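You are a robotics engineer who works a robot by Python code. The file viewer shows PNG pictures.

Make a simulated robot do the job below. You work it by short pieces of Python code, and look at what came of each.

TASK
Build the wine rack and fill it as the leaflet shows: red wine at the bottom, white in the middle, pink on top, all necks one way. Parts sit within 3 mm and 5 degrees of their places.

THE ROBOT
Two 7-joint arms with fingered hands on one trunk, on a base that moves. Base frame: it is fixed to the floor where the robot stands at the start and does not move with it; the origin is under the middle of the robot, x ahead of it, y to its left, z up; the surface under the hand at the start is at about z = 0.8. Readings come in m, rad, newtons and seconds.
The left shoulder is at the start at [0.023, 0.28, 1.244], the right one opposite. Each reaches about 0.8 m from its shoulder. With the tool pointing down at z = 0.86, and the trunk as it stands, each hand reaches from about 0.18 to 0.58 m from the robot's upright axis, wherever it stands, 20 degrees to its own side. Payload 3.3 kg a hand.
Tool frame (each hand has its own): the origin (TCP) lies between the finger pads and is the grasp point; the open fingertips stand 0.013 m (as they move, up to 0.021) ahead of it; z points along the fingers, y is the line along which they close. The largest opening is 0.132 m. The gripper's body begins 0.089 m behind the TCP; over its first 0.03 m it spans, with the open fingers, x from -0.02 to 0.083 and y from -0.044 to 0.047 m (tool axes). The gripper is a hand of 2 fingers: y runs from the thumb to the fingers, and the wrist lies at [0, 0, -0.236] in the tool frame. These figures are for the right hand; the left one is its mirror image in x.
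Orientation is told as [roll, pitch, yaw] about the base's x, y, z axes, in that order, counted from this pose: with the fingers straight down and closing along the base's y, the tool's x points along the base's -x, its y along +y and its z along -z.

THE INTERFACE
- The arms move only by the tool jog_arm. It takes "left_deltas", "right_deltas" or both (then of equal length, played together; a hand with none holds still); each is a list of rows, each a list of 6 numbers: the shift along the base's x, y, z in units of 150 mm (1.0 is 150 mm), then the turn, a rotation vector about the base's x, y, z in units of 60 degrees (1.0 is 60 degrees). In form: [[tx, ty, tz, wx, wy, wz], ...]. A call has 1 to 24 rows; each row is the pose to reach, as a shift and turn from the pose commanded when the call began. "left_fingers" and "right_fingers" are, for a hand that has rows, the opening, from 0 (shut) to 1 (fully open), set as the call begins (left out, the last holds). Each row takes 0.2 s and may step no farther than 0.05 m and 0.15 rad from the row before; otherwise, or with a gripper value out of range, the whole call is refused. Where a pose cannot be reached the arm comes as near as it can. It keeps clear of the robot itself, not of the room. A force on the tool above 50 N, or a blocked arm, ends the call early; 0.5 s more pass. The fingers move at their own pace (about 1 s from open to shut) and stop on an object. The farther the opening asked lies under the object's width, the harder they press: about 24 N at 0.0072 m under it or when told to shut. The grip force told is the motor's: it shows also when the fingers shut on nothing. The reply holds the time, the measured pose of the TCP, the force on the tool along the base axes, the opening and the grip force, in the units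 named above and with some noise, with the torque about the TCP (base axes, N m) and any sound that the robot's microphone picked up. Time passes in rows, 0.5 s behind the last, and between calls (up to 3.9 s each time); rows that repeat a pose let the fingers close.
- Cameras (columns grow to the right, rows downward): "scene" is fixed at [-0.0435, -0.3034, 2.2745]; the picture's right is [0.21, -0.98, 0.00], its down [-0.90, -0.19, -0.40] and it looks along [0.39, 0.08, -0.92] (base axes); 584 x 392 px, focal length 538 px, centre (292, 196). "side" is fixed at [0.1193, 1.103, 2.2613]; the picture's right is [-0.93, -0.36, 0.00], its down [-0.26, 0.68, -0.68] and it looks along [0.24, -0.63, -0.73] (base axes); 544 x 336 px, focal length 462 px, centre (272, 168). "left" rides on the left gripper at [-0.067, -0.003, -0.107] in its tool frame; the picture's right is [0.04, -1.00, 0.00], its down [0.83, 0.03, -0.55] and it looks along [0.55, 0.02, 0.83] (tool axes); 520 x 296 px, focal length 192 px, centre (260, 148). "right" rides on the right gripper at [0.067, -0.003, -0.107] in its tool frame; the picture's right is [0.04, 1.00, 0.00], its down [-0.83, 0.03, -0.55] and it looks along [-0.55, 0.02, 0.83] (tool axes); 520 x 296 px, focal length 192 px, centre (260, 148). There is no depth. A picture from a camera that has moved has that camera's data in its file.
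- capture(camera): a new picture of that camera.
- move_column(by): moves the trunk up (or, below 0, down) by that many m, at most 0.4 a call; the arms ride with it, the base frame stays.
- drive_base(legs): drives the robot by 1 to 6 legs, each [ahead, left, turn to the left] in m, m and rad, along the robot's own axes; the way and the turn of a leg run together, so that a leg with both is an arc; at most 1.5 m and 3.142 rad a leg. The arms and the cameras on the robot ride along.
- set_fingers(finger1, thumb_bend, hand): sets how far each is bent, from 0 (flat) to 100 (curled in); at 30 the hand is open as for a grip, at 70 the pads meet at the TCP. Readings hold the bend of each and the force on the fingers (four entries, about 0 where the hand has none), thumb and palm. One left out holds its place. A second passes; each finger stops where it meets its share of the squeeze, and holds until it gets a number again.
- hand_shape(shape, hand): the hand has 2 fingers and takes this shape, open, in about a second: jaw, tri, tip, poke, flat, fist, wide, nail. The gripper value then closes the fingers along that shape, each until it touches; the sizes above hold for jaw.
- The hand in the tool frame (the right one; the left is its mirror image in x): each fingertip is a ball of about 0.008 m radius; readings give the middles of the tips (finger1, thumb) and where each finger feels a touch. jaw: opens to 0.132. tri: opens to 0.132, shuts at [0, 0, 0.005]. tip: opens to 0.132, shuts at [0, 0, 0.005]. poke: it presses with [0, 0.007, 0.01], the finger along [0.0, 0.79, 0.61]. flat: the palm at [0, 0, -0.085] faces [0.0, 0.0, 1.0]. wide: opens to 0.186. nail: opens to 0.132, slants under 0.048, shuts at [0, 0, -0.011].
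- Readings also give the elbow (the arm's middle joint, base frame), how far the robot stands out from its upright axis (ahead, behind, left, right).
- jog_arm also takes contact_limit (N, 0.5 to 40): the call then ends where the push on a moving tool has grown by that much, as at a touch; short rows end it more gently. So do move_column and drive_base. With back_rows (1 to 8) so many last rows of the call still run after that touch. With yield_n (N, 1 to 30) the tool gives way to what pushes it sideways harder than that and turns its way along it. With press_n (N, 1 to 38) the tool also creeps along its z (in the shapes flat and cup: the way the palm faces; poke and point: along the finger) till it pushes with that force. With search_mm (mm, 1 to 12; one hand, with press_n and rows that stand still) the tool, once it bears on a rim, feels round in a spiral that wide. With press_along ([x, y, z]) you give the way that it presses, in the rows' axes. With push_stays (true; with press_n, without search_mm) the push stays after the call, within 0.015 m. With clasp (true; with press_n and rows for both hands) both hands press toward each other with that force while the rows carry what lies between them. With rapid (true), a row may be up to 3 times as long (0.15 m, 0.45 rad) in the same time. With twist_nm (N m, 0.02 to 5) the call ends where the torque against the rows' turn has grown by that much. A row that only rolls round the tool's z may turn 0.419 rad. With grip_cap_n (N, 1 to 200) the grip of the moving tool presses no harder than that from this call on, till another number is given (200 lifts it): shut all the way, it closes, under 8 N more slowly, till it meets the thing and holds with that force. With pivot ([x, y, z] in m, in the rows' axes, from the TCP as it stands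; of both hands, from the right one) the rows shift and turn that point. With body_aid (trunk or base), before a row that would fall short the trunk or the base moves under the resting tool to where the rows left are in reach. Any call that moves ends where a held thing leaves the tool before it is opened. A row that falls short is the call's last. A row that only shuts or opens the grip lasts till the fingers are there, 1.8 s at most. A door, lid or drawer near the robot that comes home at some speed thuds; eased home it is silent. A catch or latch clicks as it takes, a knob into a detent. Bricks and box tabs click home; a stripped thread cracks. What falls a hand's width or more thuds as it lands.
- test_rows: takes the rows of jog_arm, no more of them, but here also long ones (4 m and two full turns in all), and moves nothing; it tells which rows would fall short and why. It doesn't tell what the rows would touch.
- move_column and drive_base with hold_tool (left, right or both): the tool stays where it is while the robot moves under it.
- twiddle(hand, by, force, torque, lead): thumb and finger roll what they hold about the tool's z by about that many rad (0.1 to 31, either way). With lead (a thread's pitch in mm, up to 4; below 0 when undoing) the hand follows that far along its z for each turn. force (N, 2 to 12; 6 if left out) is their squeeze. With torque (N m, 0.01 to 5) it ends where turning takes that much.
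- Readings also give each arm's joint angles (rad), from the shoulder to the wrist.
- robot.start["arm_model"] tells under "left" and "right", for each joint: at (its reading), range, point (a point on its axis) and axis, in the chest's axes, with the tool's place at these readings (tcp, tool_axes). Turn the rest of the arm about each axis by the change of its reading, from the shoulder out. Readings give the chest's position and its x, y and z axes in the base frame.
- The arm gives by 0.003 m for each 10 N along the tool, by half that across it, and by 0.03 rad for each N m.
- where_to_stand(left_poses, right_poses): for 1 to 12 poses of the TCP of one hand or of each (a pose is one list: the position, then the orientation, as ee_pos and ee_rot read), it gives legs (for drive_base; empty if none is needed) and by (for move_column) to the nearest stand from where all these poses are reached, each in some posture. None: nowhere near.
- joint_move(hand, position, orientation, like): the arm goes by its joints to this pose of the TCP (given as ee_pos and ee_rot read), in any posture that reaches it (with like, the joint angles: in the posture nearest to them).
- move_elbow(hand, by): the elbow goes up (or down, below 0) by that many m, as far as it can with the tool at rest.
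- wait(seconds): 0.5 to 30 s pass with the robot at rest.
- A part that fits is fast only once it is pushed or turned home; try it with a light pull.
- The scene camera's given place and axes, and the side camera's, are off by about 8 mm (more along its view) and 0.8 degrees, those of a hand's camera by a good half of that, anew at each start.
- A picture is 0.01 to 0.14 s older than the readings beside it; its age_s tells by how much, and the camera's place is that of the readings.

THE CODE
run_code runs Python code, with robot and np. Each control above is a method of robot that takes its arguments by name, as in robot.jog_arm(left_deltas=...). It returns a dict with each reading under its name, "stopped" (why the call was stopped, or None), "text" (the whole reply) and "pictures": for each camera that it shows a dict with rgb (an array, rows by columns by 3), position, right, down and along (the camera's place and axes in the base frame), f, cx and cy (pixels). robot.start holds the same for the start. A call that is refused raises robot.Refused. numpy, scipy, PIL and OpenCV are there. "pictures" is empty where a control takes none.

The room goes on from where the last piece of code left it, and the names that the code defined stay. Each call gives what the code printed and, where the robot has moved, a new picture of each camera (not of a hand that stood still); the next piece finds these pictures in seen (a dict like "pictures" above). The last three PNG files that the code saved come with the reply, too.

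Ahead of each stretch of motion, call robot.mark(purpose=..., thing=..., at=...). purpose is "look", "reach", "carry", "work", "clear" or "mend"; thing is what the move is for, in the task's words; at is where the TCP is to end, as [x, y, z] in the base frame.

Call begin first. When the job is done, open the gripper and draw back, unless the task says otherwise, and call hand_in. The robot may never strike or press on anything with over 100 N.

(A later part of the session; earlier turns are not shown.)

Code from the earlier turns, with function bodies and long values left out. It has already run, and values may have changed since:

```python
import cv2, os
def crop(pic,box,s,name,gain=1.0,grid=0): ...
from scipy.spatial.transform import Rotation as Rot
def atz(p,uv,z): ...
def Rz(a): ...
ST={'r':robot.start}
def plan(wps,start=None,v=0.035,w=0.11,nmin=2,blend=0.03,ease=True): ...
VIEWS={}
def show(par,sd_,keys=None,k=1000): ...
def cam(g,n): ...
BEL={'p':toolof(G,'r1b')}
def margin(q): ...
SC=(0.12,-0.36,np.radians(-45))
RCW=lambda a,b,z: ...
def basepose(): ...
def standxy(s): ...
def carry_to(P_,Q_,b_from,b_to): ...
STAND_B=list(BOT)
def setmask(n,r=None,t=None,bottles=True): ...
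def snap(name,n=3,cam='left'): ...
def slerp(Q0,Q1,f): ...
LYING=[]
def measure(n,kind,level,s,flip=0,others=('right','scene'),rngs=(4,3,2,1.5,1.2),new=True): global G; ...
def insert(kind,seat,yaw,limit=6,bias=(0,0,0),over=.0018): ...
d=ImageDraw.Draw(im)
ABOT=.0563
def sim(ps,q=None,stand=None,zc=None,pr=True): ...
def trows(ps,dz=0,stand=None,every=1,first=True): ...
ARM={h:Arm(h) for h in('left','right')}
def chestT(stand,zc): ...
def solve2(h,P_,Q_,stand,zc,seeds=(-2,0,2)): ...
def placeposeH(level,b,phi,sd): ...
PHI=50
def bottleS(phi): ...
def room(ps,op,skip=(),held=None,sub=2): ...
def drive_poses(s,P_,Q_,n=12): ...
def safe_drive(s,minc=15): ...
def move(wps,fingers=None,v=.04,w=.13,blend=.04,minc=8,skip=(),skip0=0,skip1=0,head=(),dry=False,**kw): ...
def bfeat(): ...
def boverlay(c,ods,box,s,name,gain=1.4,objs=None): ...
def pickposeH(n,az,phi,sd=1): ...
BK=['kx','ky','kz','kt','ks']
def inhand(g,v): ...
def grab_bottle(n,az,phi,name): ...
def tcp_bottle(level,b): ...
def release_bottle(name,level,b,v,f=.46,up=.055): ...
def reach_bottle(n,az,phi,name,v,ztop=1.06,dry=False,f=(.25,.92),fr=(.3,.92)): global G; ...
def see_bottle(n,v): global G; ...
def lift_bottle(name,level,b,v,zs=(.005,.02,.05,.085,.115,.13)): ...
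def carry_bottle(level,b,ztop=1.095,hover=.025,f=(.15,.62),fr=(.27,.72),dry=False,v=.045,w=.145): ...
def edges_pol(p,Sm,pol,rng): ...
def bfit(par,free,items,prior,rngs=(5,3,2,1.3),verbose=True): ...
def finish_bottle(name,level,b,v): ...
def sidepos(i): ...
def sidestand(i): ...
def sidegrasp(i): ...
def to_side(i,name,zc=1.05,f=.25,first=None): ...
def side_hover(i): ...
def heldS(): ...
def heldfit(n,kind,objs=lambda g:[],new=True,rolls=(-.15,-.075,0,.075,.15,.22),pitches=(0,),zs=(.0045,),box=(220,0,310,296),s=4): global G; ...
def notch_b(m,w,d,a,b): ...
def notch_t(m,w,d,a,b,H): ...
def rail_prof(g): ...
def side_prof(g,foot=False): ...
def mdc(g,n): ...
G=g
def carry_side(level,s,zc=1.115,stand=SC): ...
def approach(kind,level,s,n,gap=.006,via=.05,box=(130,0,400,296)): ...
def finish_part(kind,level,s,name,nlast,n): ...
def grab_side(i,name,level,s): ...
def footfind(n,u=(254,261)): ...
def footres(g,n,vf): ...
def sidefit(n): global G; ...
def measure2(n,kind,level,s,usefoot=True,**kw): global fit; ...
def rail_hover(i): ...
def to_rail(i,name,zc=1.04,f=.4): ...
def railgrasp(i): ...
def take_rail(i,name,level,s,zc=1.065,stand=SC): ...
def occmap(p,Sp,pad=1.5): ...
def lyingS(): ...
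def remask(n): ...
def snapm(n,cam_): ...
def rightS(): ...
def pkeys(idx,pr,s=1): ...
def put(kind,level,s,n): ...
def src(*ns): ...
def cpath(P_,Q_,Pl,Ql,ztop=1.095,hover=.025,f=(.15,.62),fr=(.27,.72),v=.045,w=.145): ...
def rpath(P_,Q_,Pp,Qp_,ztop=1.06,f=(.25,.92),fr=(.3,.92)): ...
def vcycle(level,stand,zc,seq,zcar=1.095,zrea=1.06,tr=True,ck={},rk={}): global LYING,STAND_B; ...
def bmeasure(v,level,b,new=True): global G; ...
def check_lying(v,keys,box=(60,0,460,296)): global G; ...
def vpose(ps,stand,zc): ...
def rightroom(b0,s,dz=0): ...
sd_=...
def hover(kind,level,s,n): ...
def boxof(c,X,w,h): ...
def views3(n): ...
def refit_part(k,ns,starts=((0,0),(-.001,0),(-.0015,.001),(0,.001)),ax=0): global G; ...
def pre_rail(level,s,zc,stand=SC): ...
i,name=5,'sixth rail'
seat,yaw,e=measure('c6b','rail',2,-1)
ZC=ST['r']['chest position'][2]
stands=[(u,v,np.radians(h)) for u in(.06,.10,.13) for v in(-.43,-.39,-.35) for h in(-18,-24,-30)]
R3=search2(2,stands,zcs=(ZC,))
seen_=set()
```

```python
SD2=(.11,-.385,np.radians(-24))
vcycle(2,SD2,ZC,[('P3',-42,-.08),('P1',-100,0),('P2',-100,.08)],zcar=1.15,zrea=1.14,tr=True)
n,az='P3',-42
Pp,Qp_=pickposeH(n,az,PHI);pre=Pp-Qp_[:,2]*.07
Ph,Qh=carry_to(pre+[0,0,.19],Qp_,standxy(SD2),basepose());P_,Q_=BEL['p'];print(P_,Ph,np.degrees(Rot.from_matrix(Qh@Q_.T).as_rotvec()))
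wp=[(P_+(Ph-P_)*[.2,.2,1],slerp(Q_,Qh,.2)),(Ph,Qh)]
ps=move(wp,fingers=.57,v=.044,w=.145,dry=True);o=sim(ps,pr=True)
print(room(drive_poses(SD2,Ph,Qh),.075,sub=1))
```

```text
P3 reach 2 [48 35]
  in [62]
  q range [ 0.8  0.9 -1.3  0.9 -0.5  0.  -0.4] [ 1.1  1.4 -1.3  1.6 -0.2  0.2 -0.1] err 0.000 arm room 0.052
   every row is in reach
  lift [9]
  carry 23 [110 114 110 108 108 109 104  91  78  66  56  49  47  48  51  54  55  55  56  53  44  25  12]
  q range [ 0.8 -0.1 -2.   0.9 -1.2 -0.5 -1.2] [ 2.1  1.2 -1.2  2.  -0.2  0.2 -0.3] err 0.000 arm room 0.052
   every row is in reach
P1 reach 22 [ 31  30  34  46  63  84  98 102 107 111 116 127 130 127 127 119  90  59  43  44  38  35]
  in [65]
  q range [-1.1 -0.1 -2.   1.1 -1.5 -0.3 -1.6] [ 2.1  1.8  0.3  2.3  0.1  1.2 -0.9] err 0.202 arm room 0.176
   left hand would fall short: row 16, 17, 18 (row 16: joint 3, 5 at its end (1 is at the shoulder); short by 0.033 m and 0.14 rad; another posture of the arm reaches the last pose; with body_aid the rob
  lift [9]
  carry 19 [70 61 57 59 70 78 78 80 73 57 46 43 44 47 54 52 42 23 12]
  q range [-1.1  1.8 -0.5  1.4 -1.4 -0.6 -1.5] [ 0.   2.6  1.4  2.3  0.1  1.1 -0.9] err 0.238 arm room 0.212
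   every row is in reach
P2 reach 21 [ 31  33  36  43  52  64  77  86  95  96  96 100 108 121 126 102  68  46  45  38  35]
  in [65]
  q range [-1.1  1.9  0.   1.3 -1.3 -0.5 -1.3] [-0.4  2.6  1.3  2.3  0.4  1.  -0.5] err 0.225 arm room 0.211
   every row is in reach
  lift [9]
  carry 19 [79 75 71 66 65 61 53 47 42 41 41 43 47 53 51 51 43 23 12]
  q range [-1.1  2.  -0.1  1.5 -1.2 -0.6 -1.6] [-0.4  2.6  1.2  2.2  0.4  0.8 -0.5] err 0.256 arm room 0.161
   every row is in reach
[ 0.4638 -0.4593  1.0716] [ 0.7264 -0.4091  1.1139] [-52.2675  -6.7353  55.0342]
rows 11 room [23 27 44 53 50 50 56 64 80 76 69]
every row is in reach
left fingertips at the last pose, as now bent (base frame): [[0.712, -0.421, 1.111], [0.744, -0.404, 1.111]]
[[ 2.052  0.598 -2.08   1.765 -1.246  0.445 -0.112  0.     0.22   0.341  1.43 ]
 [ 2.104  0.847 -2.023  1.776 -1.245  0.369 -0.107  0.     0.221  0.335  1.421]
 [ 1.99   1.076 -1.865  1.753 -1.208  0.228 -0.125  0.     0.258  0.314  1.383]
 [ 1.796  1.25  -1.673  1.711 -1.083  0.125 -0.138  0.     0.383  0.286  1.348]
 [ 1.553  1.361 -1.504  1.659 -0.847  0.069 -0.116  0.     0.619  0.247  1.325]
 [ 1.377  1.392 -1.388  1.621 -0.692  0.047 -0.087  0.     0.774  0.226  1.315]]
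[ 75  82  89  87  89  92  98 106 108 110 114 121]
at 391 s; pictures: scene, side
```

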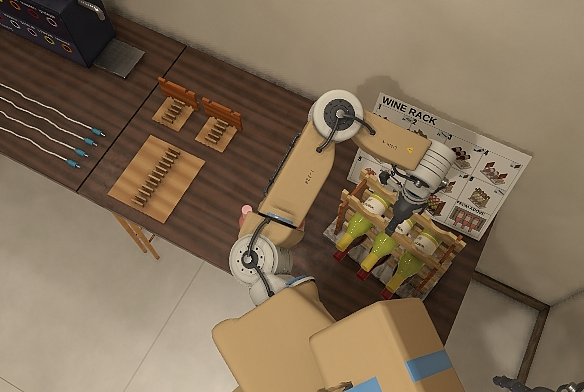

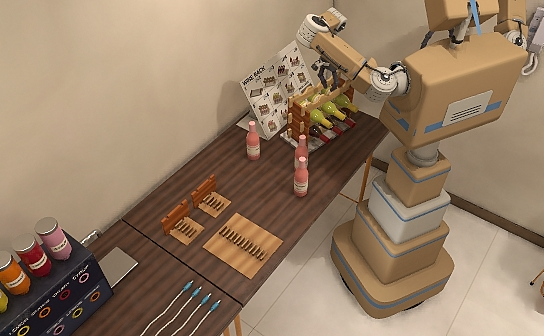

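```python
def cwp(P_,Q_,Pl,Ql,z=(1.09,1.15),hover=.025,f=(.15,.62),fr=(.27,.72)):
    d=Pl-P_;d[2]=0
    return [(np.r_[(P_+d*f[0])[:2],z[0]],slerp(Q_,Ql,fr[0])),(np.r_[(P_+d*f[1])[:2],z[1]],slerp(Q_,Ql,fr[1])),(Pl+[0,0,hover+.05],slerp(Q_,Ql,.98)),(Pl+[0,0,hover],Ql)]
def rwp(P_,Q_,Pp,Qp_,z=(1.14,1.06),f=(.3,.9),fr=(.3,.92)):
    pre=Pp-Qp_[:,2]*.07;d=pre-P_;d[2]=0
    return [(np.r_[(P_+d*f[0])[:2],z[0]],slerp(Q_,Qp_,fr[0])),(np.r_[(P_+d*f[1])[:2],z[1]],slerp(Q_,Qp_,fr[1])),(pre+[0,0,.04],Qp_),(pre,Qp_)]
def armsim(ps,stand,zc,q=None):
    o,Rb=chestT(stand,zc);out=[]
    if q is None: q=solve2('left',*ps[0],stand,zc,seeds=(-1,0))[0]
    for P_,Q_ in ps:
        q,e,pp=ARM['left'].ik(Rb.T@(P_-o),Rb.T@Q_,q,n=15,k=.15);out.append(np.r_[q,e,margin(q)])
    out=np.array(out);return dict(j2=round(out[:,1].max(),2),j4=round(out[:,3].min(),2),err=round(out[:,7].max()*1000,1),mg=round(out[:,8].min(),2))
def vcycle2(level,stand,zc,seq,tr=False):
    sb,ly=list(STAND_B),list(LYING);last=None
    try:
        for n,az,b,rk,ck in seq:
            Pp,Qp_=pickposeH(n,az,PHI);Pl,Ql=placeposeH(level,b,PHI,1)
            if last is not None:
                ps=[last]+plan(rwp(*last,Pp,Qp_,**rk),start=last,v=.044,w=.145,blend=.04);c=room(ps,.075);print(' ',n,'reach',len(ps)-1,c[2:].min(),armsim(ps,stand,zc),trows(ps[:24],0,stand,first=False)[:100] if tr else '')
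            STAND_B.remove(n);st=(Pp+[0,0,.13],Qp_);ps=[st]+plan(cwp(*st,Pl,Ql,**ck),start=st,v=.045,w=.145,blend=.04);c=room(ps,.057,held=bottleS(PHI))
            print(' ',n,'carry',len(ps)-1,c[:-2].min(),armsim([(Pp,Qp_)]+ps,stand,zc),trows(ps[:24],0,stand,first=False)[:100] if tr else '')
            LYING.append((RCW(ABOT,b,G['bz']+.0625+level*.09),-Rz(G['ba'])[:,0]));d=np.array([0,0,1.])*.6-Ql[:,2]*.4;last=(Pl+d/np.linalg.norm(d)*.055,Ql)
    finally: STAND_B[:]=sb;LYING[:]=ly
for st_ in[(.11,-.385,-24),(.10,-.35,-22),(.12,-.38,-17),(.08,-.37,-20)]:
  for a1 in(-100,-90):
    print(st_,a1);vcycle2(2,(st_[0],st_[1],np.radians(st_[2])),ZC,[('P3',-42,-.08,{},dict(z=(1.10,1.16))),('P1',a1,0,dict(z=(1.14,1.02),f=(.35,.9)),dict(z=(1.085,1.15),f=(.2,.62))),('P2',a1,.08,dict(z=(1.14,1.03),f=(.35,.9)),dict(z=(1.085,1.15)))])
```

```text
(0.11, -0.385, -24) -100
  P3 carry 23 38 {'j2': np.float64(1.18), 'j4': np.float64(0.86), 'err': np.float64(0.0), 'mg': np.float64(0.27)} 
  P1 reach 19 22 {'j2': np.float64(1.58), 'j4': np.float64(0.74), 'err': np.float64(0.0), 'mg': np.float64(0.15)} 
  P1 carry 19 18 {'j2': np.float64(1.58), 'j4': np.float64(0.93), 'err': np.float64(0.0), 'mg': np.float64(0.13)} 
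  P2 reach 19 34 {'j2': np.float64(1.37), 'j4': np.float64(1.03), 'err': np.float64(0.0), 'mg': np.float64(0.27)} 
  P2 carry 19 20 {'j2': np.float64(1.35), 'j4': np.float64(1.06), 'err': np.float64(0.0), 'mg': np.float64(0.22)} 
(0.11, -0.385, -24) -90
  P3 carry 23 38 {'j2': np.float64(1.18), 'j4': np.float64(0.86), 'err': np.float64(0.0), 'mg': np.float64(0.27)} 
  P1 reach 20 26 {'j2': np.float64(1.72), 'j4': np.float64(1.13), 'err': np.float64(0.0), 'mg': np.float64(0.09)} 
  P1 carry 19 19 {'j2': np.float64(1.74), 'j4': np.float64(1.17), 'err': np.float64(0.0), 'mg': np.float64(0.12)} 
  P2 reach 20 33 {'j2': np.float64(1.52), 'j4': np.float64(1.35), 'err': np.float64(0.0), 'mg': np.float64(0.24)} 
  P2 carry 19 22 {'j2': np.float64(1.47), 'j4': np.float64(1.29), 'err': np.float64(0.0), 'mg': np.float64(0.21)} 
(0.1, -0.35, -22) -100
  P3 carry 23 38 {'j2': np.float64(1.03), 'j4': np.float64(0.81), 'err': np.float64(0.0), 'mg': np.float64(0.22)} 
  P1 reach 19 22 {'j2': np.float64(1.47), 'j4': np.float64(0.88), 'err': np.float64(0.0), 'mg': np.float64(0.21)} 
  P1 carry 19 18 {'j2': np.float64(1.48), 'j4': np.float64(1.02), 'err': np.float64(0.0), 'mg': np.float64(0.2)} 
  P2 reach 19 34 {'j2': np.float64(1.26), 'j4': np.float64(1.09), 'err': np.float64(0.0), 'mg': np.float64(0.29)} 
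  P2 carry 19 20 {'j2': np.float64(1.23), 'j4': np.float64(1.07), 'err': np.float64(0.0), 'mg': np.float64(0.28)} 
(0.1, -0.35, -22) -90
  P3 carry 23 38 {'j2': np.float64(1.03), 'j4': np.float64(0.81), 'err': np.float64(0.0), 'mg': np.float64(0.22)} 
  P1 reach 20 26 {'j2': np.float64(1.62), 'j4': np.float64(1.24), 'err': np.float64(0.0), 'mg': np.float64(0.2)} 
  P1 carry 19 19 {'j2': np.float64(1.61), 'j4': np.float64(1.25), 'err': np.float64(0.0), 'mg': np.float64(0.18)} 
  P2 reach 20 33 {'j2': np.float64(1.4), 'j4': np.float64(1.39), 'err': np.float64(0.0), 'mg': np.float64(0.29)} 
  P2 carry 19 22 {'j2': np.float64(1.34), 'j4': np.float64(1.3), 'err': np.float64(0.0), 'mg': np.float64(0.27)} 
(0.12, -0.38, -17) -100
  P3 carry 23 38 {'j2': np.float64(0.97), 'j4': np.float64(0.65), 'err': np.float64(0.0), 'mg': np.float64(0.22)} 
  P1 reach 19 22 {'j2': np.float64(1.37), 'j4': np.float64(0.68), 'err': np.float64(0.0), 'mg': np.float64(0.22)} 
  P1 carry 19 18 {'j2': np.float64(1.37), 'j4': np.float64(0.82), 'err': np.float64(0.0), 'mg': np.float64(0.23)} 
  P2 reach 19 34 {'j2': np.float64(1.16), 'j4': np.float64(0.91), 'err': np.float64(0.0), 'mg': np.float64(0.31)} 
  P2 carry 19 20 {'j2': np.float64(1.14), 'j4': np.float64(0.92), 'err': np.float64(0.0), 'mg': np.float64(0.3)} 
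(0.12, -0.38, -17) -90
  P3 carry 23 38 {'j2': np.float64(0.97), 'j4': np.float64(0.65), 'err': np.float64(0.0), 'mg': np.float64(0.22)} 
  P1 reach 20 26 {'j2': np.float64(1.52), 'j4': np.float64(0.99), 'err': np.float64(0.0), 'mg': np.float64(0.21)} 
  P1 carry 19 19 {'j2': np.float64(1.5), 'j4': np.float64(1.08), 'err': np.float64(0.0), 'mg': np.float64(0.22)} 
  P2 reach 20 33 {'j2': np.float64(1.31), 'j4': np.float64(1.24), 'err': np.float64(0.0), 'mg': np.float64(0.31)} 
  P2 carry 19 22 {'j2': np.float64(1.26), 'j4': np.float64(1.19), 'err': np.float64(0.0), 'mg': np.float64(0.3)} 
(0.08, -0.37, -20) -100
  P3 carry 23 38 {'j2': np.float64(0.51), 'j4': np.float64(0.04), 'err': np.float64(159.6), 'mg': np.float64(0.01)} 
  P1 reach 19 22 {'j2': np.float64(1.33), 'j4': np.float64(0.6), 'err': np.float64(0.0), 'mg': np.float64(0.28)} 
  P1 carry 19 18 {'j2': np.float64(1.33), 'j4': np.float64(0.73), 'err': np.float64(0.0), 'mg': np.float64(0.25)} 
  P2 reach 19 34 {'j2': np.float64(1.12), 'j4': np.float64(0.76), 'err': np.float64(0.0), 'mg': np.float64(0.31)} 
  P2 carry 19 20 {'j2': np.float64(1.1), 'j4': np.float64(0.76), 'err': np.float64(0.0), 'mg': np.float64(0.3)} 
(0.08, -0.37, -20) -90
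  P3 carry 23 38 {'j2': np.float64(0.51), 'j4': np.float64(0.04), 'err': np.float64(159.6), 'mg': np.float64(0.01)} 
  P1 reach 20 26 {'j2': np.float64(1.49), 'j4': np.float64(0.93), 'err': np.float64(0.0), 'mg': np.float64(0.28)} 
  P1 carry 19 19 {'j2': np.float64(1.46), 'j4': np.float64(1.0), 'err': np.float64(0.0), 'mg': np.float64(0.23)} 
  P2 reach 20 33 {'j2': np.float64(1.27), 'j4': np.float64(1.14), 'err': np.float64(0.0), 'mg': np.float64(0.31)} 
  P2 carry 19 22 {'j2': np.float64(1.23), 'j4': np.float64(1.07), 'err': np.float64(0.0), 'mg': np.float64(0.3)}
at 391 s; pictures: none, as the robot has not moved
```

```python
SD2=(.115,-.36,np.radians(-20))
SEQ=[('P1',-100,-.08,{},dict(z=(1.10,1.165),f=(.17,.6))),('P2',-95,0,dict(z=(1.145,1.05),f=(.38,.9)),dict(z=(1.10,1.165))),('P3',-46,.08,dict(z=(1.145,1.07),f=(.3,.9),fr=(.25,.85)),dict(z=(1.10,1.16)))]
vcycle2(2,SD2,ZC,SEQ,tr=True)
n,az='P1',-100
Pp,Qp_=pickposeH(n,az,PHI);pre=Pp-Qp_[:,2]*.07
for zh in(.135,.11):
    Ph,Qh=carry_to(pre+[0,0,zh],Qp_,standxy(SD2),basepose());P_,Q_=BEL['p'];print(P_,Ph,np.degrees(Rot.from_matrix(Qh@Q_.T).as_rotvec()))
    wp=[(np.r_[(P_+(Ph-P_)*.15)[:2],1.105],slerp(Q_,Qh,.2)),(np.r_[(P_+(Ph-P_)*.55)[:2],1.095],slerp(Q_,Qh,.6)),(Ph,Qh)]
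    ps=move(wp,fingers=.57,v=.044,w=.145,dry=True);o=sim(ps,pr=True)
    print(room(drive_poses(SD2,Ph,Qh),.075,sub=1),rightroom(None,SD2))
```

```text
P1 carry 19 29 {'j2': np.float64(1.47), 'j4': np.float64(1.0), 'err': np.float64(0.0), 'mg': np.float64(0.18)} every row is in reach
  P2 reach 20 34 {'j2': np.float64(1.34), 'j4': np.float64(1.24), 'err': np.float64(0.0), 'mg': np.float64(0.2)} every row is in reach
  P2 carry 19 13 {'j2': np.float64(1.28), 'j4': np.float64(1.19), 'err': np.float64(0.0), 'mg': np.float64(0.29)} every row is in reach
  P3 reach 23 35 {'j2': np.float64(1.2), 'j4': np.float64(1.21), 'err': np.float64(0.0), 'mg': np.float64(0.3)} every row is in reach
  P3 carry 23 45 {'j2': np.float64(1.02), 'j4': np.float64(0.73), 'err': np.float64(0.0), 'mg': np.float64(0.29)} every row is in reach
[ 0.4638 -0.4593  1.0716] [ 0.5727 -0.2587  1.0589] [-46.2811  20.2748  -2.7606]
rows 8 room [29 31 39 36 30 26 37 54]
every row is in reach
left fingertips at the last pose, as now bent (base frame): [[0.556, -0.252, 1.056], [0.585, -0.272, 1.056]]
[[ 2.059  0.641 -2.074  1.809 -1.24   0.459 -0.16   0.     0.226  0.34   1.429]
 [ 2.072  1.081 -1.985  1.891 -1.271  0.472 -0.472  0.     0.195  0.301  1.391]
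 [ 1.919  1.393 -1.879  1.701 -1.313  0.604 -0.967  0.     0.153  0.247  1.343]
 [ 1.843  1.399 -2.07   1.249 -1.34   0.943 -1.53   0.     0.126  0.192  1.332]]
[57 55 57 62 71 63 56 53 53 56 64 75] 204.149800020705
[ 0.4638 -0.4593  1.0716] [ 0.5727 -0.2587  1.0339] [-46.2811  20.2748  -2.7606]
rows 8 room [29 31 39 35 24 19 36 43]
every row is in reach
left fingertips at the last pose, as now bent (base frame): [[0.556, -0.252, 1.031], [0.585, -0.272, 1.031]]
[[ 2.06   0.645 -2.073  1.811 -1.24   0.459 -0.162  0.     0.226  0.34   1.429]
 [ 2.068  1.101 -1.981  1.889 -1.273  0.475 -0.493  0.     0.193  0.299  1.388]
 [ 1.869  1.404 -1.857  1.68  -1.298  0.608 -1.003  0.     0.168  0.237  1.339]
 [ 1.646  1.388 -1.932  1.215 -1.293  0.941 -1.549  0.     0.173  0.171  1.321]]
[35 32 34 42 54 43 32 28 28 32 44 59] 204.149800020705
at 391 s; pictures: scene, side
```

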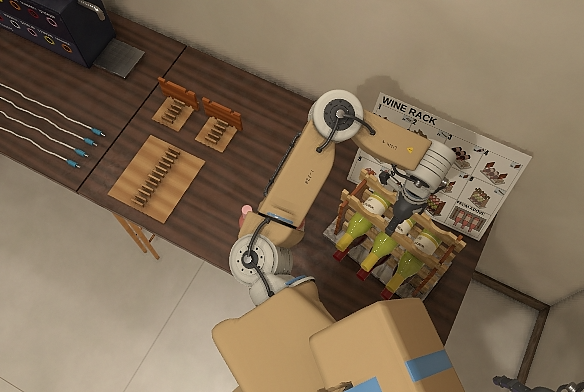

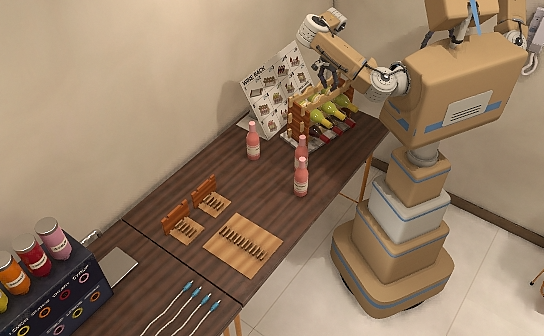

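```python
print({k:v for k,v in ST['r'].items() if k not in('pictures','text','arm_model') and not k.startswith(('left','right'))})
print([l for l in robot.start['text'].split('\n') if 'stand' in l or 'base' in l][:6])
snap('Dx',cam='side');p=VIEWS['Dx'];crop(p,(300,130,500,336),5,'a.png',1.2)
c=cam(G,'Dx')
for uv in[(331,250),(331,262),(385,310),(397,313),(452,268),(450,255),(412,318)]:
    print(uv,[np.round(Rz(basepose()[2]).T@(atz(c,uv,z)-np.r_[basepose()[:2],0]),3)[:2] for z in(.1,.2,.3)])
```

```text
{'stopped': None, 't': 391.4, 'trunk travel left (down, up)': [-0.608, 0.153], 'robot x, y, heading': [0.021, -0.3799, -0.783], 'stands out': [0.452, 0.301, 0.481, 0.459], 'chest position': [0.0239, -0.3837, 1.3247], 'chest axes': [[0.7112, -0.703, -0.0079], [0.703, 0.7112, -0.0002], [0.0057, -0.0054, 1.0]]}
['stands out: [0.544, 0.28, 0.343, 0.459]']
(331, 250) [array([0.177, 0.255]), array([0.123, 0.295]), array([0.07 , 0.334])]
(331, 262) [array([0.11 , 0.292]), array([0.06, 0.33]), array([0.01 , 0.368])]
(385, 310) [array([-0.241,  0.181]), array([-0.275,  0.224]), array([-0.309,  0.267])]
(397, 313) [array([-0.279,  0.136]), array([-0.311,  0.181]), array([-0.343,  0.226])]
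(452, 268) [array([-0.187, -0.276]), array([-0.223, -0.212]), array([-0.26 , -0.148])]
(450, 255) [array([-0.117, -0.319]), array([-0.157, -0.253]), array([-0.197, -0.186])]
(412, 318) [array([-0.331,  0.084]), array([-0.36 ,  0.131]), array([-0.39 ,  0.179])]
at 391 s; pictures: a.png
```

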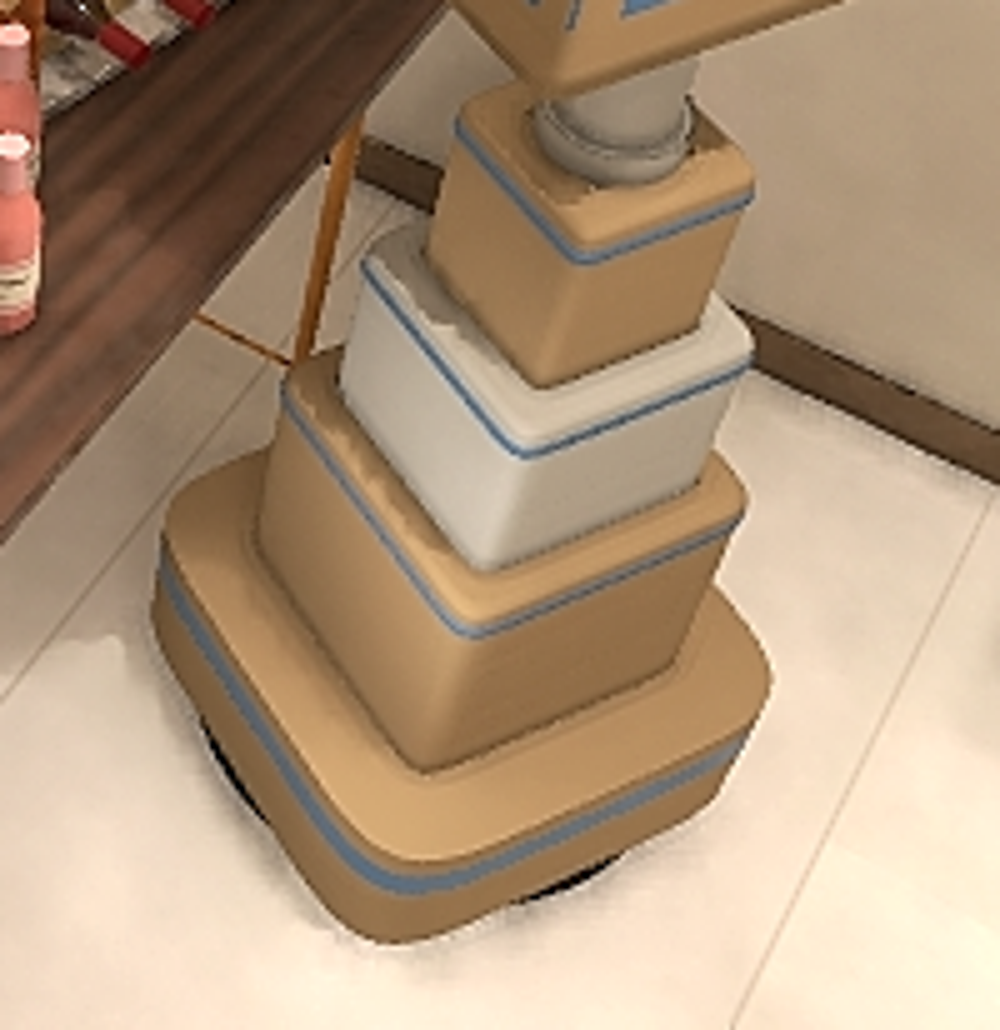

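```python
n,az,name='P1',-100,'first pink wine bottle'
Ph,Qh=carry_to(pre+[0,0,.135],Qp_,standxy(SD2),basepose());P_,Q_=BEL['p']
wp=[(np.r_[(P_+(Ph-P_)*.15)[:2],1.108],slerp(Q_,Qh,.2)),(np.r_[(P_+(Ph-P_)*.6)[:2],1.10],slerp(Q_,Qh,.62)),(Ph,Qh)]
robot.mark(purpose='reach',thing=name,at=Pp.tolist())
r=move(wp,fingers=.57,v=.044,w=.145)
r=safe_drive(SD2)
r=move([(pre+[0,0,.06],Qp_),(pre,Qp_)],v=.04)
see_bottle(n,'b7a')
```

```text
rows 8 room [29 33 42 41 34 29 39 54]
t 393.5  pos [ 0.5727 -0.2584  1.0579] rot [ 0.  50.  55.2] F [-0.3, -0.1, 0.0] T [0.0, -0.01, -0.02] w 0.0744 ff 0.1 0.0 q [ 1.94  1.36 -2.33  1.16 -1.26  1.1  -1.61]
drive room 52 203
t 395.0  pos [ 0.4673 -0.0366  1.0571] rot [ 0.1 49.9 79.5] F [0.5, 0.1, -1.5] T [-0.02, 0.03, -0.01] w 0.0744 ff 0.1 0.0 q [ 1.95  1.36 -2.33  1.16 -1.27  1.09 -1.61]
base off [-0.0055  0.0011 -0.0099]
rows 5 room [60 47 47 38 35]
t 397.2  pos [ 0.4628 -0.0373  0.9253] rot [-0.2 49.7 79.8] F [-0.3, -0.3, -0.2] T [0.0, 0.0, 0.02] w 0.0745 ff 0.0 0.0 q [ 1.17  1.23 -1.98  0.97 -0.69  1.16 -1.42]
points 143, median 0.17 px, inliers 0.92
b7a_0=0.20(0.84)  b7a_1=0.21(0.30)  b7a_2=0.00(0.83)  b7a_3=-1.89(1.54)  b7a_4=0.50(1.95)  b7a_5=2.74(0.89)  P1x=454.31(0.87)  P1y=-91.00(0.84)
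moved [-0.2 -0.3]
at 397 s; pictures: scene, right, left, side, a.png
```

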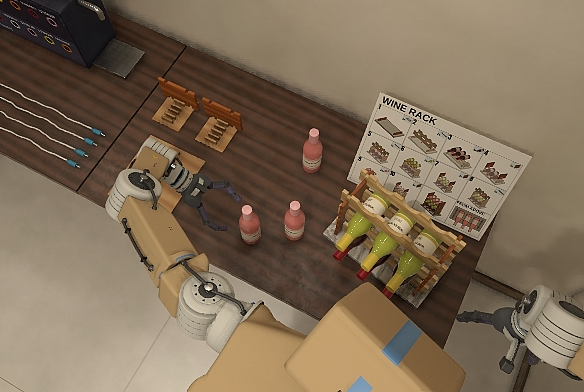

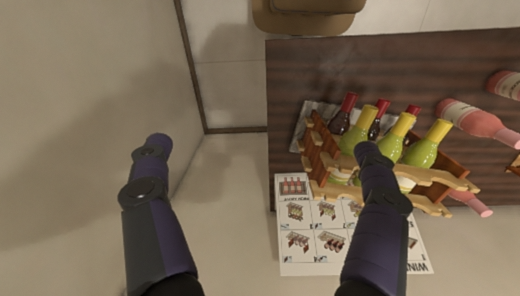

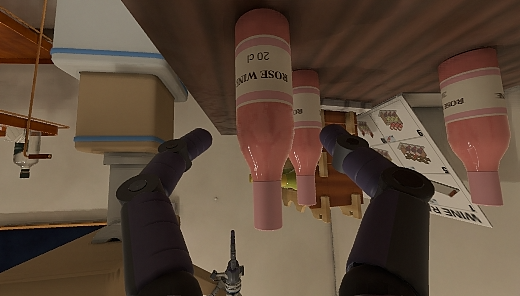

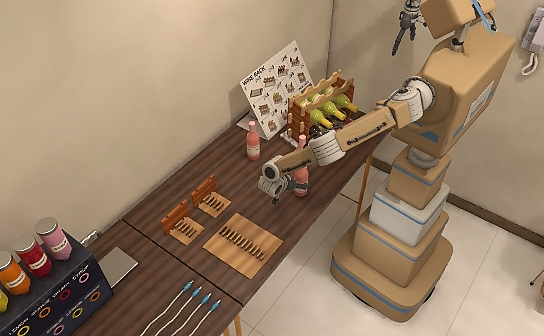

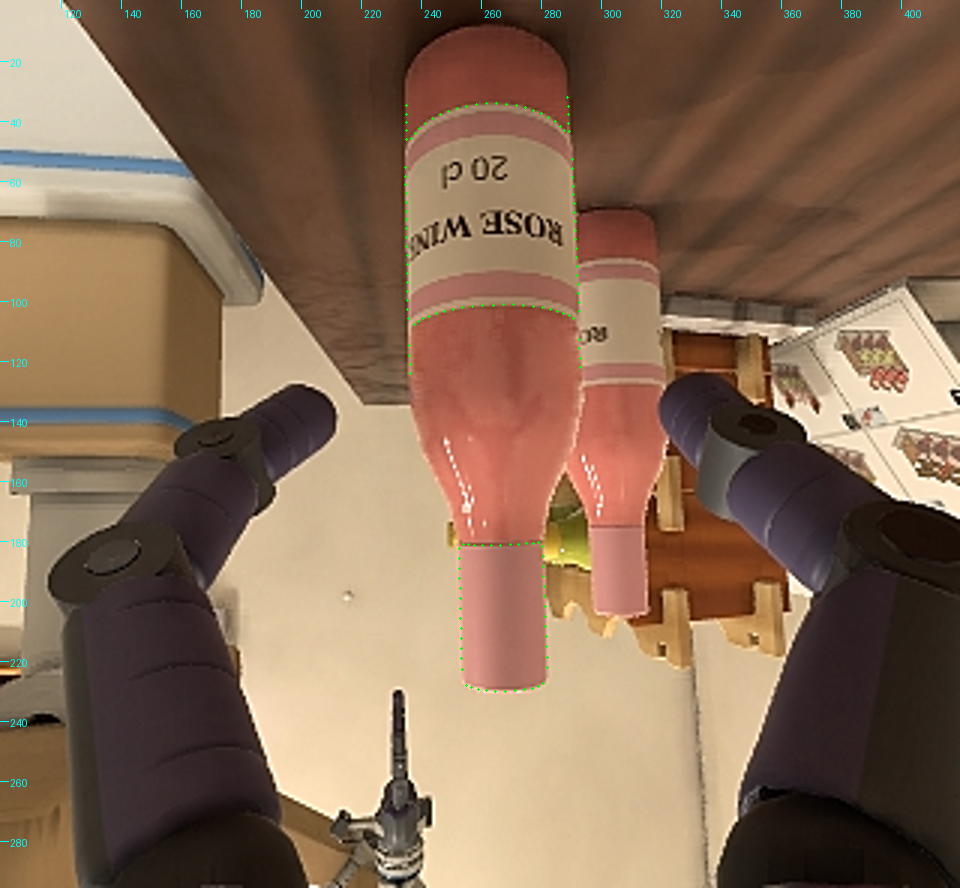

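```python
grab_bottle(n,az,PHI,name);lift_bottle(name,2,-.08,'b7b')
def try_carry(level,b,**k):
    P_,Q_=BEL['p'];Pl,Ql=tcp_bottle(level,b);wp=cwp(P_,Q_,Pl,Ql,**k);print(k);ps=move(wp,v=.045,w=.145,dry=True);o=sim(ps,pr=False);print('  j2 max %.2f margin %.2f'%(o[:,1].max(),o[:,8].min()));return wp
wpA=try_carry(2,-.08,z=(1.10,1.165),f=(.17,.6))
wpB=try_carry(2,-.08,z=(1.115,1.175),f=(.17,.58))
```

```text
rows 6 room [107  96  86  76  69  65]
t 398.8  pos [ 0.4562 -0.0897  0.8781] rot [ 0.3 50.  80.2] F [1.4, 0.3, 0.7] T [-0.02, -0.04, -0.02] w 0.0745 ff 0.0 0.1 q [ 0.94  1.16 -1.77  1.04 -0.54  1.   -1.29]
t 400.6  pos [ 0.4562 -0.0899  0.8781] rot [ 0.2 50.  80.2] F [-0.3, -1.0, -0.2] T [0.0, 0.01, -0.04] w 0.0485 ff 22.4 22.5 q [ 0.94  1.16 -1.77  1.04 -0.54  1.   -1.29]
[[-0.0002, 0.0275, 0.0051], [-0.0004, -0.0266, 0.0036]] [[0.0, 0.0327, 0.0043], [0.0, -0.0321, 0.0043]]
t 402.7  pos [ 0.4552 -0.0893  1.0084] rot [ 0.3 50.  80.2] F [0.4, -0.4, -3.4] T [0.0, 0.02, -0.02] w 0.0485 ff 22.0 21.9 q [ 1.33  1.44 -1.72  1.42 -0.98  0.88 -1.31]
points 103, median 0.13 px, inliers 0.91
kx=-0.28(0.06)  ky=0.95(0.05)  kz=2.51(0.08)  kt=-28.58(1.75)  ks=3.25(0.88)
{'z': (1.1, 1.165), 'f': (0.17, 0.6)}
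rows 19 room [66 55 40 31 29 31 39 52 49 43 44 50 57 59 61 54 42 22 10]
every row is in reach
left fingertips at the last pose, as now bent (base frame): [[0.457, -0.51, 1.081], [0.426, -0.567, 1.082]]
  j2 max 1.46 margin 0.18
{'z': (1.115, 1.175), 'f': (0.17, 0.58)}
rows 19 room [67 55 41 37 38 45 54 66 59 54 55 62 67 66 65 57 43 22 10]
every row is in reach
left fingertips at the last pose, as now bent (base frame): [[0.457, -0.51, 1.081], [0.426, -0.567, 1.082]]
  j2 max 1.47 margin 0.18
at 403 s; pictures: scene, left, side
```

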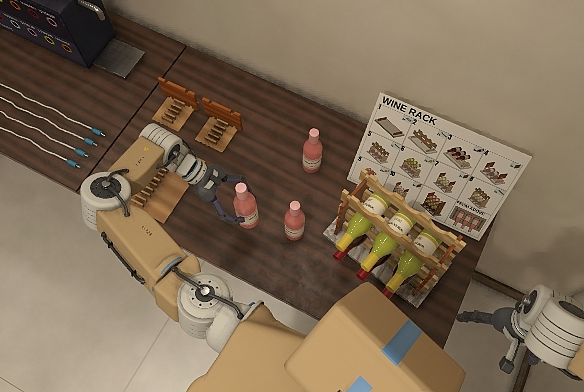

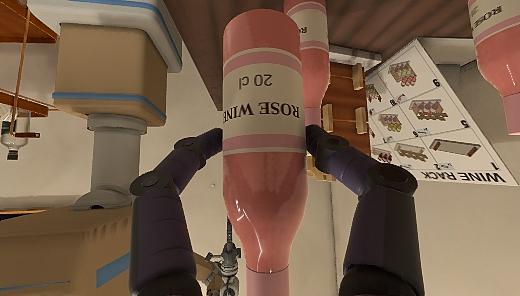

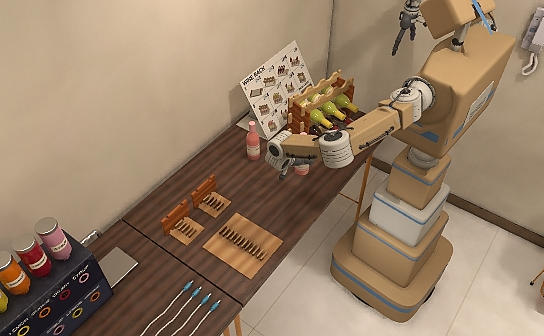

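```python
r=move(wpB,v=.045,w=.145,skip1=1);bmeasure('b7c',2,-.08)
```

```text
rows 19 room [67 55 41 37 38 45 54 66 59 54 55 62 67 66 65 57 43 22 10]
t 407.7  pos [ 0.4397 -0.5371  1.0848] rot [ -0.2 -41.5 -27.7] F [0.8, 0.8, -4.0] T [0.03, 0.02, -0.05] w 0.0484 ff 22.5 22.5 q [ 1.98 -0.22 -2.    1.74 -1.18 -0.4  -1.29]
points 103, median 0.17 px, inliers 0.84
kx=-0.29(0.06)  ky=0.93(0.04)  kz=2.01(0.18)  kt=-42.72(3.05)  ks=2.21(0.97)
{'b7c': (986, 0.15)}
b7c_0=-0.69(0.20)  b7c_1=0.57(0.21)  b7c_2=0.07(0.13)  b7c_3=-0.93(0.84)  b7c_4=0.20(0.78)  b7c_5=0.80(0.41)
bottle off (a,b,z mm) at the label [ 0.18  0.14 24.26] lean mrad [ 0.2 -1.7 17.6]
at 408 s; pictures: scene, left, side, a.png
```

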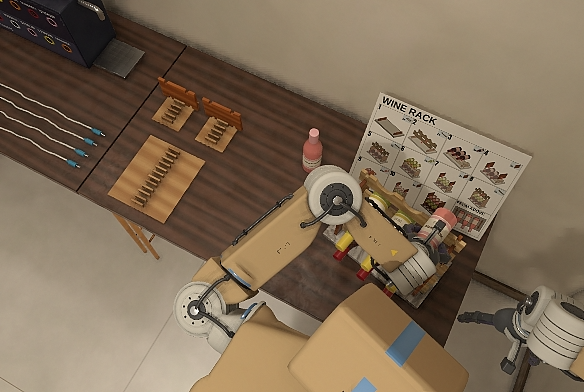

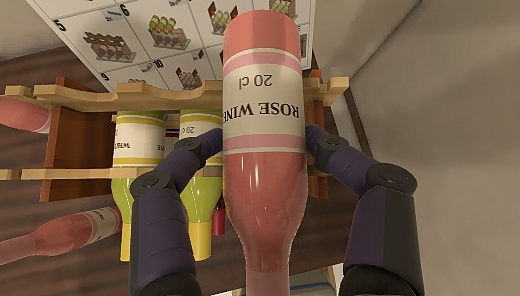

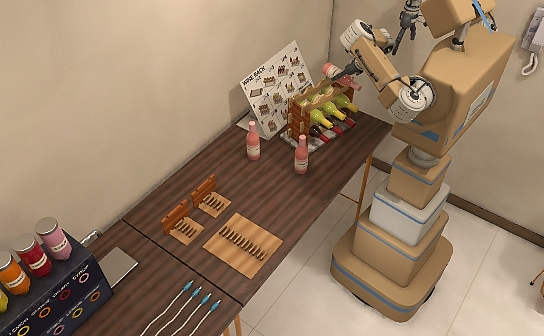

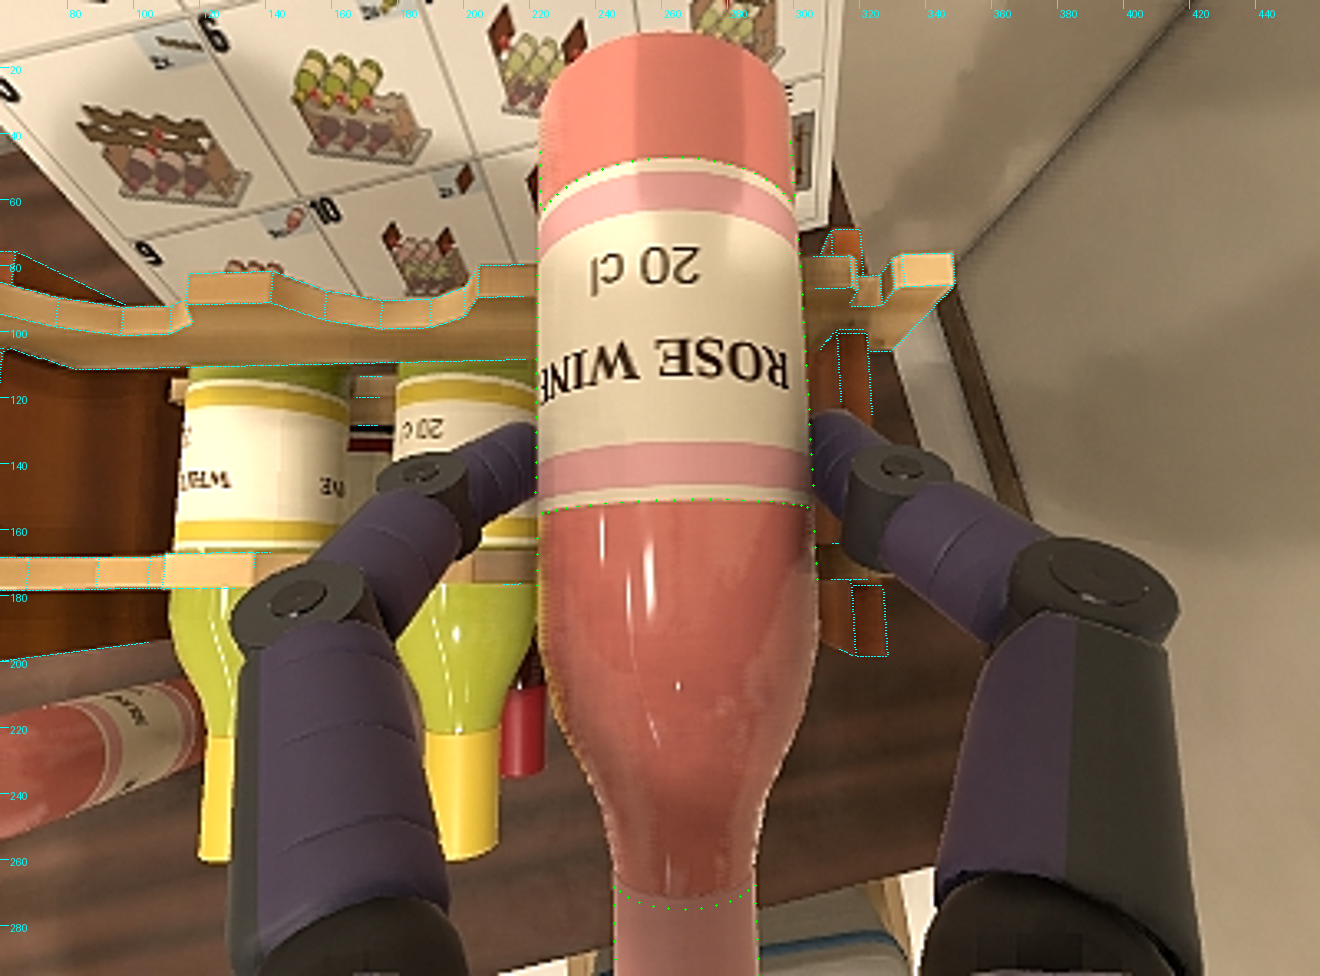

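```python
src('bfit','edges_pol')
v='b7c';g=dict(G);g.update(kx=-.0003,kz=.0025,kt=-.026)
pr={k:(g[k],s) for k,s in zip(BK,[.004,.003,.004,.1,.05])}
g,sd_=bfit(g,BK,[(v,lambda g:inhand(g,v),None)],pr,rngs=(1.5,1.3,1.2));show(g,sd_)
c,o,d=inhand(g,v);boverlay(c,[(o,d)],(215,200,315,296),9,'a.png');None
```

```text
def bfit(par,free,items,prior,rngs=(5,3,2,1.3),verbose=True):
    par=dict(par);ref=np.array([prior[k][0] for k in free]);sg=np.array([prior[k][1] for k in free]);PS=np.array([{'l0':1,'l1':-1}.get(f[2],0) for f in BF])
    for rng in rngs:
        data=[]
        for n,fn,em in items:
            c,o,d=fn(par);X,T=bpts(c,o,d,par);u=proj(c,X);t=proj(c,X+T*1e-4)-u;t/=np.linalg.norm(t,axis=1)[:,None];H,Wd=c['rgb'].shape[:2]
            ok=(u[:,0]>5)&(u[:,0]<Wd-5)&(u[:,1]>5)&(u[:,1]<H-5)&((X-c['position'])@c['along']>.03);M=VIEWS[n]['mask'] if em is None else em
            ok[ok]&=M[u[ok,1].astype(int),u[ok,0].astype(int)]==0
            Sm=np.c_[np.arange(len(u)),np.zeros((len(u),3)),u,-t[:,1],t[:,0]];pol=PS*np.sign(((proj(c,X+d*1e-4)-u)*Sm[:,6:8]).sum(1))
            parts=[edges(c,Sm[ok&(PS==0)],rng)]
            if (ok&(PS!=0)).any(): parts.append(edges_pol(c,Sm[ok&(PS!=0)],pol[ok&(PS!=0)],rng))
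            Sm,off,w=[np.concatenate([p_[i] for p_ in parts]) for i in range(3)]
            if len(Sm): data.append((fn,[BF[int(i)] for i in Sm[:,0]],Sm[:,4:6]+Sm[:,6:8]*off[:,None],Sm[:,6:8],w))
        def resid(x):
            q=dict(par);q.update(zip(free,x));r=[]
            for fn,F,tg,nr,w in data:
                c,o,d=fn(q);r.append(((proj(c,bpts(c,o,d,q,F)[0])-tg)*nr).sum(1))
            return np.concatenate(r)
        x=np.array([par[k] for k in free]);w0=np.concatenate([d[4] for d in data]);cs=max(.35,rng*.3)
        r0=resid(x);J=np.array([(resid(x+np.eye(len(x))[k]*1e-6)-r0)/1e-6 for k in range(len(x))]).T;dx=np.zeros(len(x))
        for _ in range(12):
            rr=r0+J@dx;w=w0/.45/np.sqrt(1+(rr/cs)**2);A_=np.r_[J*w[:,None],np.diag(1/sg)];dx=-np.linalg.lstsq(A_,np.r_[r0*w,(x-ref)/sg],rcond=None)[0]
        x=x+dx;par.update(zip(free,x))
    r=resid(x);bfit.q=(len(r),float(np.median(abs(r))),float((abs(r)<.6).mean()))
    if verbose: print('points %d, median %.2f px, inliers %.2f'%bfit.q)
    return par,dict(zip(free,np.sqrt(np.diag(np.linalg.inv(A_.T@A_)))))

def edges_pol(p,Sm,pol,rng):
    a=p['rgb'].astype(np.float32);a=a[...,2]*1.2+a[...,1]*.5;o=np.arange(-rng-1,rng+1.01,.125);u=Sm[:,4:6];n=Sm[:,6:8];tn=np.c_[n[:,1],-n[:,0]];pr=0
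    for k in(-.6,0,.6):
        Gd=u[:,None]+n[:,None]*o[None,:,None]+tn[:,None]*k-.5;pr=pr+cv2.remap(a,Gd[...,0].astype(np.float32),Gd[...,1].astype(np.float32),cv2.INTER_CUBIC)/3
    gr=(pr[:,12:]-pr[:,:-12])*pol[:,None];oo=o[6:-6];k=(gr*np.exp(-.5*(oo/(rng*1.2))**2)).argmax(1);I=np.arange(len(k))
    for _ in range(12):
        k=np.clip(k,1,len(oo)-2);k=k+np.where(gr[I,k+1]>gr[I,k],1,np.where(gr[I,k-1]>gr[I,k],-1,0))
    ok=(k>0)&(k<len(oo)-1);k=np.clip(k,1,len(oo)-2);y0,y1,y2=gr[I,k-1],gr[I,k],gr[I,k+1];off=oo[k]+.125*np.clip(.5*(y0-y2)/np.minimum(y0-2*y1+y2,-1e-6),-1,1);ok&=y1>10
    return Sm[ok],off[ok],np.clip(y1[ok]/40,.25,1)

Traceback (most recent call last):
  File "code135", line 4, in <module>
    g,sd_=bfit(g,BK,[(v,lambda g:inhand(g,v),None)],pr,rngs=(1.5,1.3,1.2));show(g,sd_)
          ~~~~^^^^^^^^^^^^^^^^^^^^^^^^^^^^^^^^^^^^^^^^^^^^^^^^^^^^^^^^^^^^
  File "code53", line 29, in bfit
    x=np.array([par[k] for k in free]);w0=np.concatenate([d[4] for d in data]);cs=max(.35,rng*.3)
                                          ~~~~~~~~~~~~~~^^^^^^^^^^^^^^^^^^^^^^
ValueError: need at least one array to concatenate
at 408 s; pictures: none, as the robot has not moved
```

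```python
setmask(v)
g=dict(G);g.update(kx=-.0003,kz=.0025,kt=-.026)
g,sd_=bfit(g,BK,[(v,lambda g:inhand(g,v),None)],pr,rngs=(1.5,1.3,1.2));show(g,sd_)
c,o,d=inhand(g,v);boverlay(c,[(o,d)],(215,200,315,296),9,'a.png');None
```

```text
points 93, median 0.17 px, inliers 0.90
kx=-0.33(0.08)  ky=0.93(0.05)  kz=1.81(0.25)  kt=-45.50(4.04)  ks=2.67(0.97)
at 408 s; pictures: a.png
```

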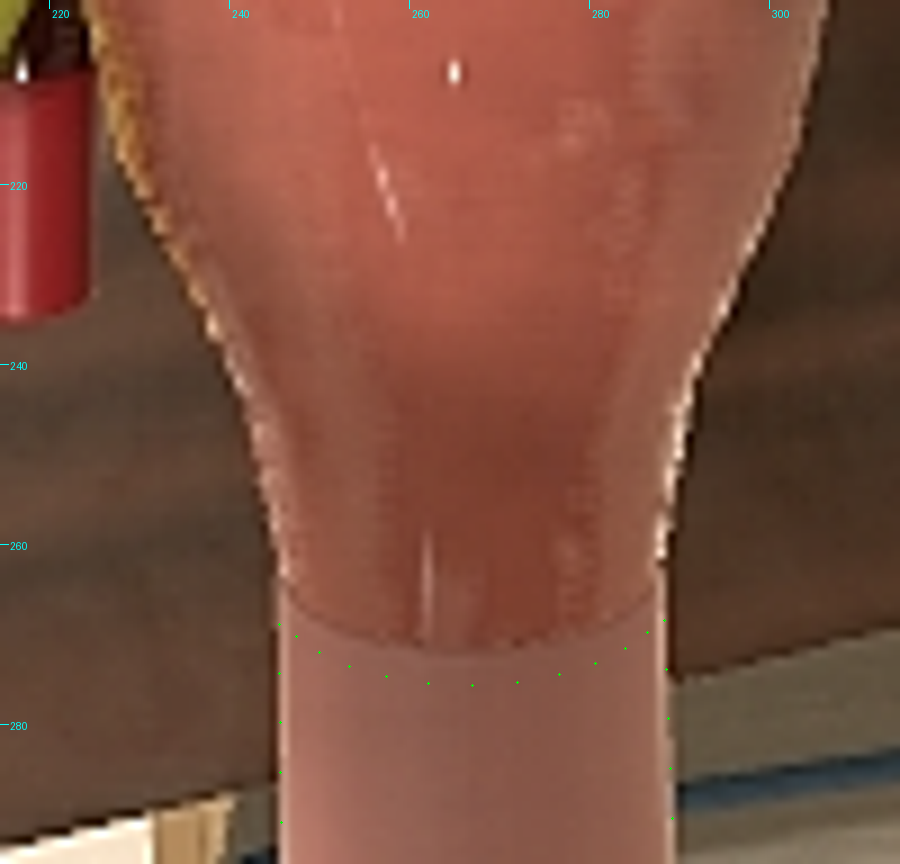

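```python
def pinkfix(v,box=(253,250,280,293)):
    p=VIEWS[v]
    if 'raw' not in p: p['raw']=p['rgb'].copy()
    a=p['raw'].astype(float);x0,y0,x1,y1=box;rt=cv2.blur(a[...,2]/(a[...,0]+1),(5,1))[y0:y1,x0:x1];lo,hi=np.median(rt[:10]),np.median(rt[-12:])
    o=a.copy();o[y0:y1,x0:x1]=np.clip((rt-lo)/(hi-lo),0,1)[...,None]*150+50;p['rgb']=o.astype(p['raw'].dtype);return lo,hi
print(pinkfix(v));G.update(kx=-.0003,kz=.0025,kt=-.026);setmask(v)
bmeasure(v,2,-.08,new=False)
```

```text
(np.float64(0.3885756755321973), np.float64(0.5440196296086584))
points 103, median 0.14 px, inliers 0.83
kx=0.01(0.06)  ky=1.04(0.05)  kz=3.31(0.09)  kt=-22.11(1.92)  ks=6.16(1.08)
{'b7c': (990, 0.15)}
b7c_0=-0.64(0.20)  b7c_1=0.55(0.21)  b7c_2=0.04(0.13)  b7c_3=-0.86(0.83)  b7c_4=0.07(0.78)  b7c_5=0.67(0.41)
bottle off (a,b,z mm) at the label [ 0.85  0.21 23.48] lean mrad [-0.   2.1 -3.1]
at 408 s; pictures: a.png
```

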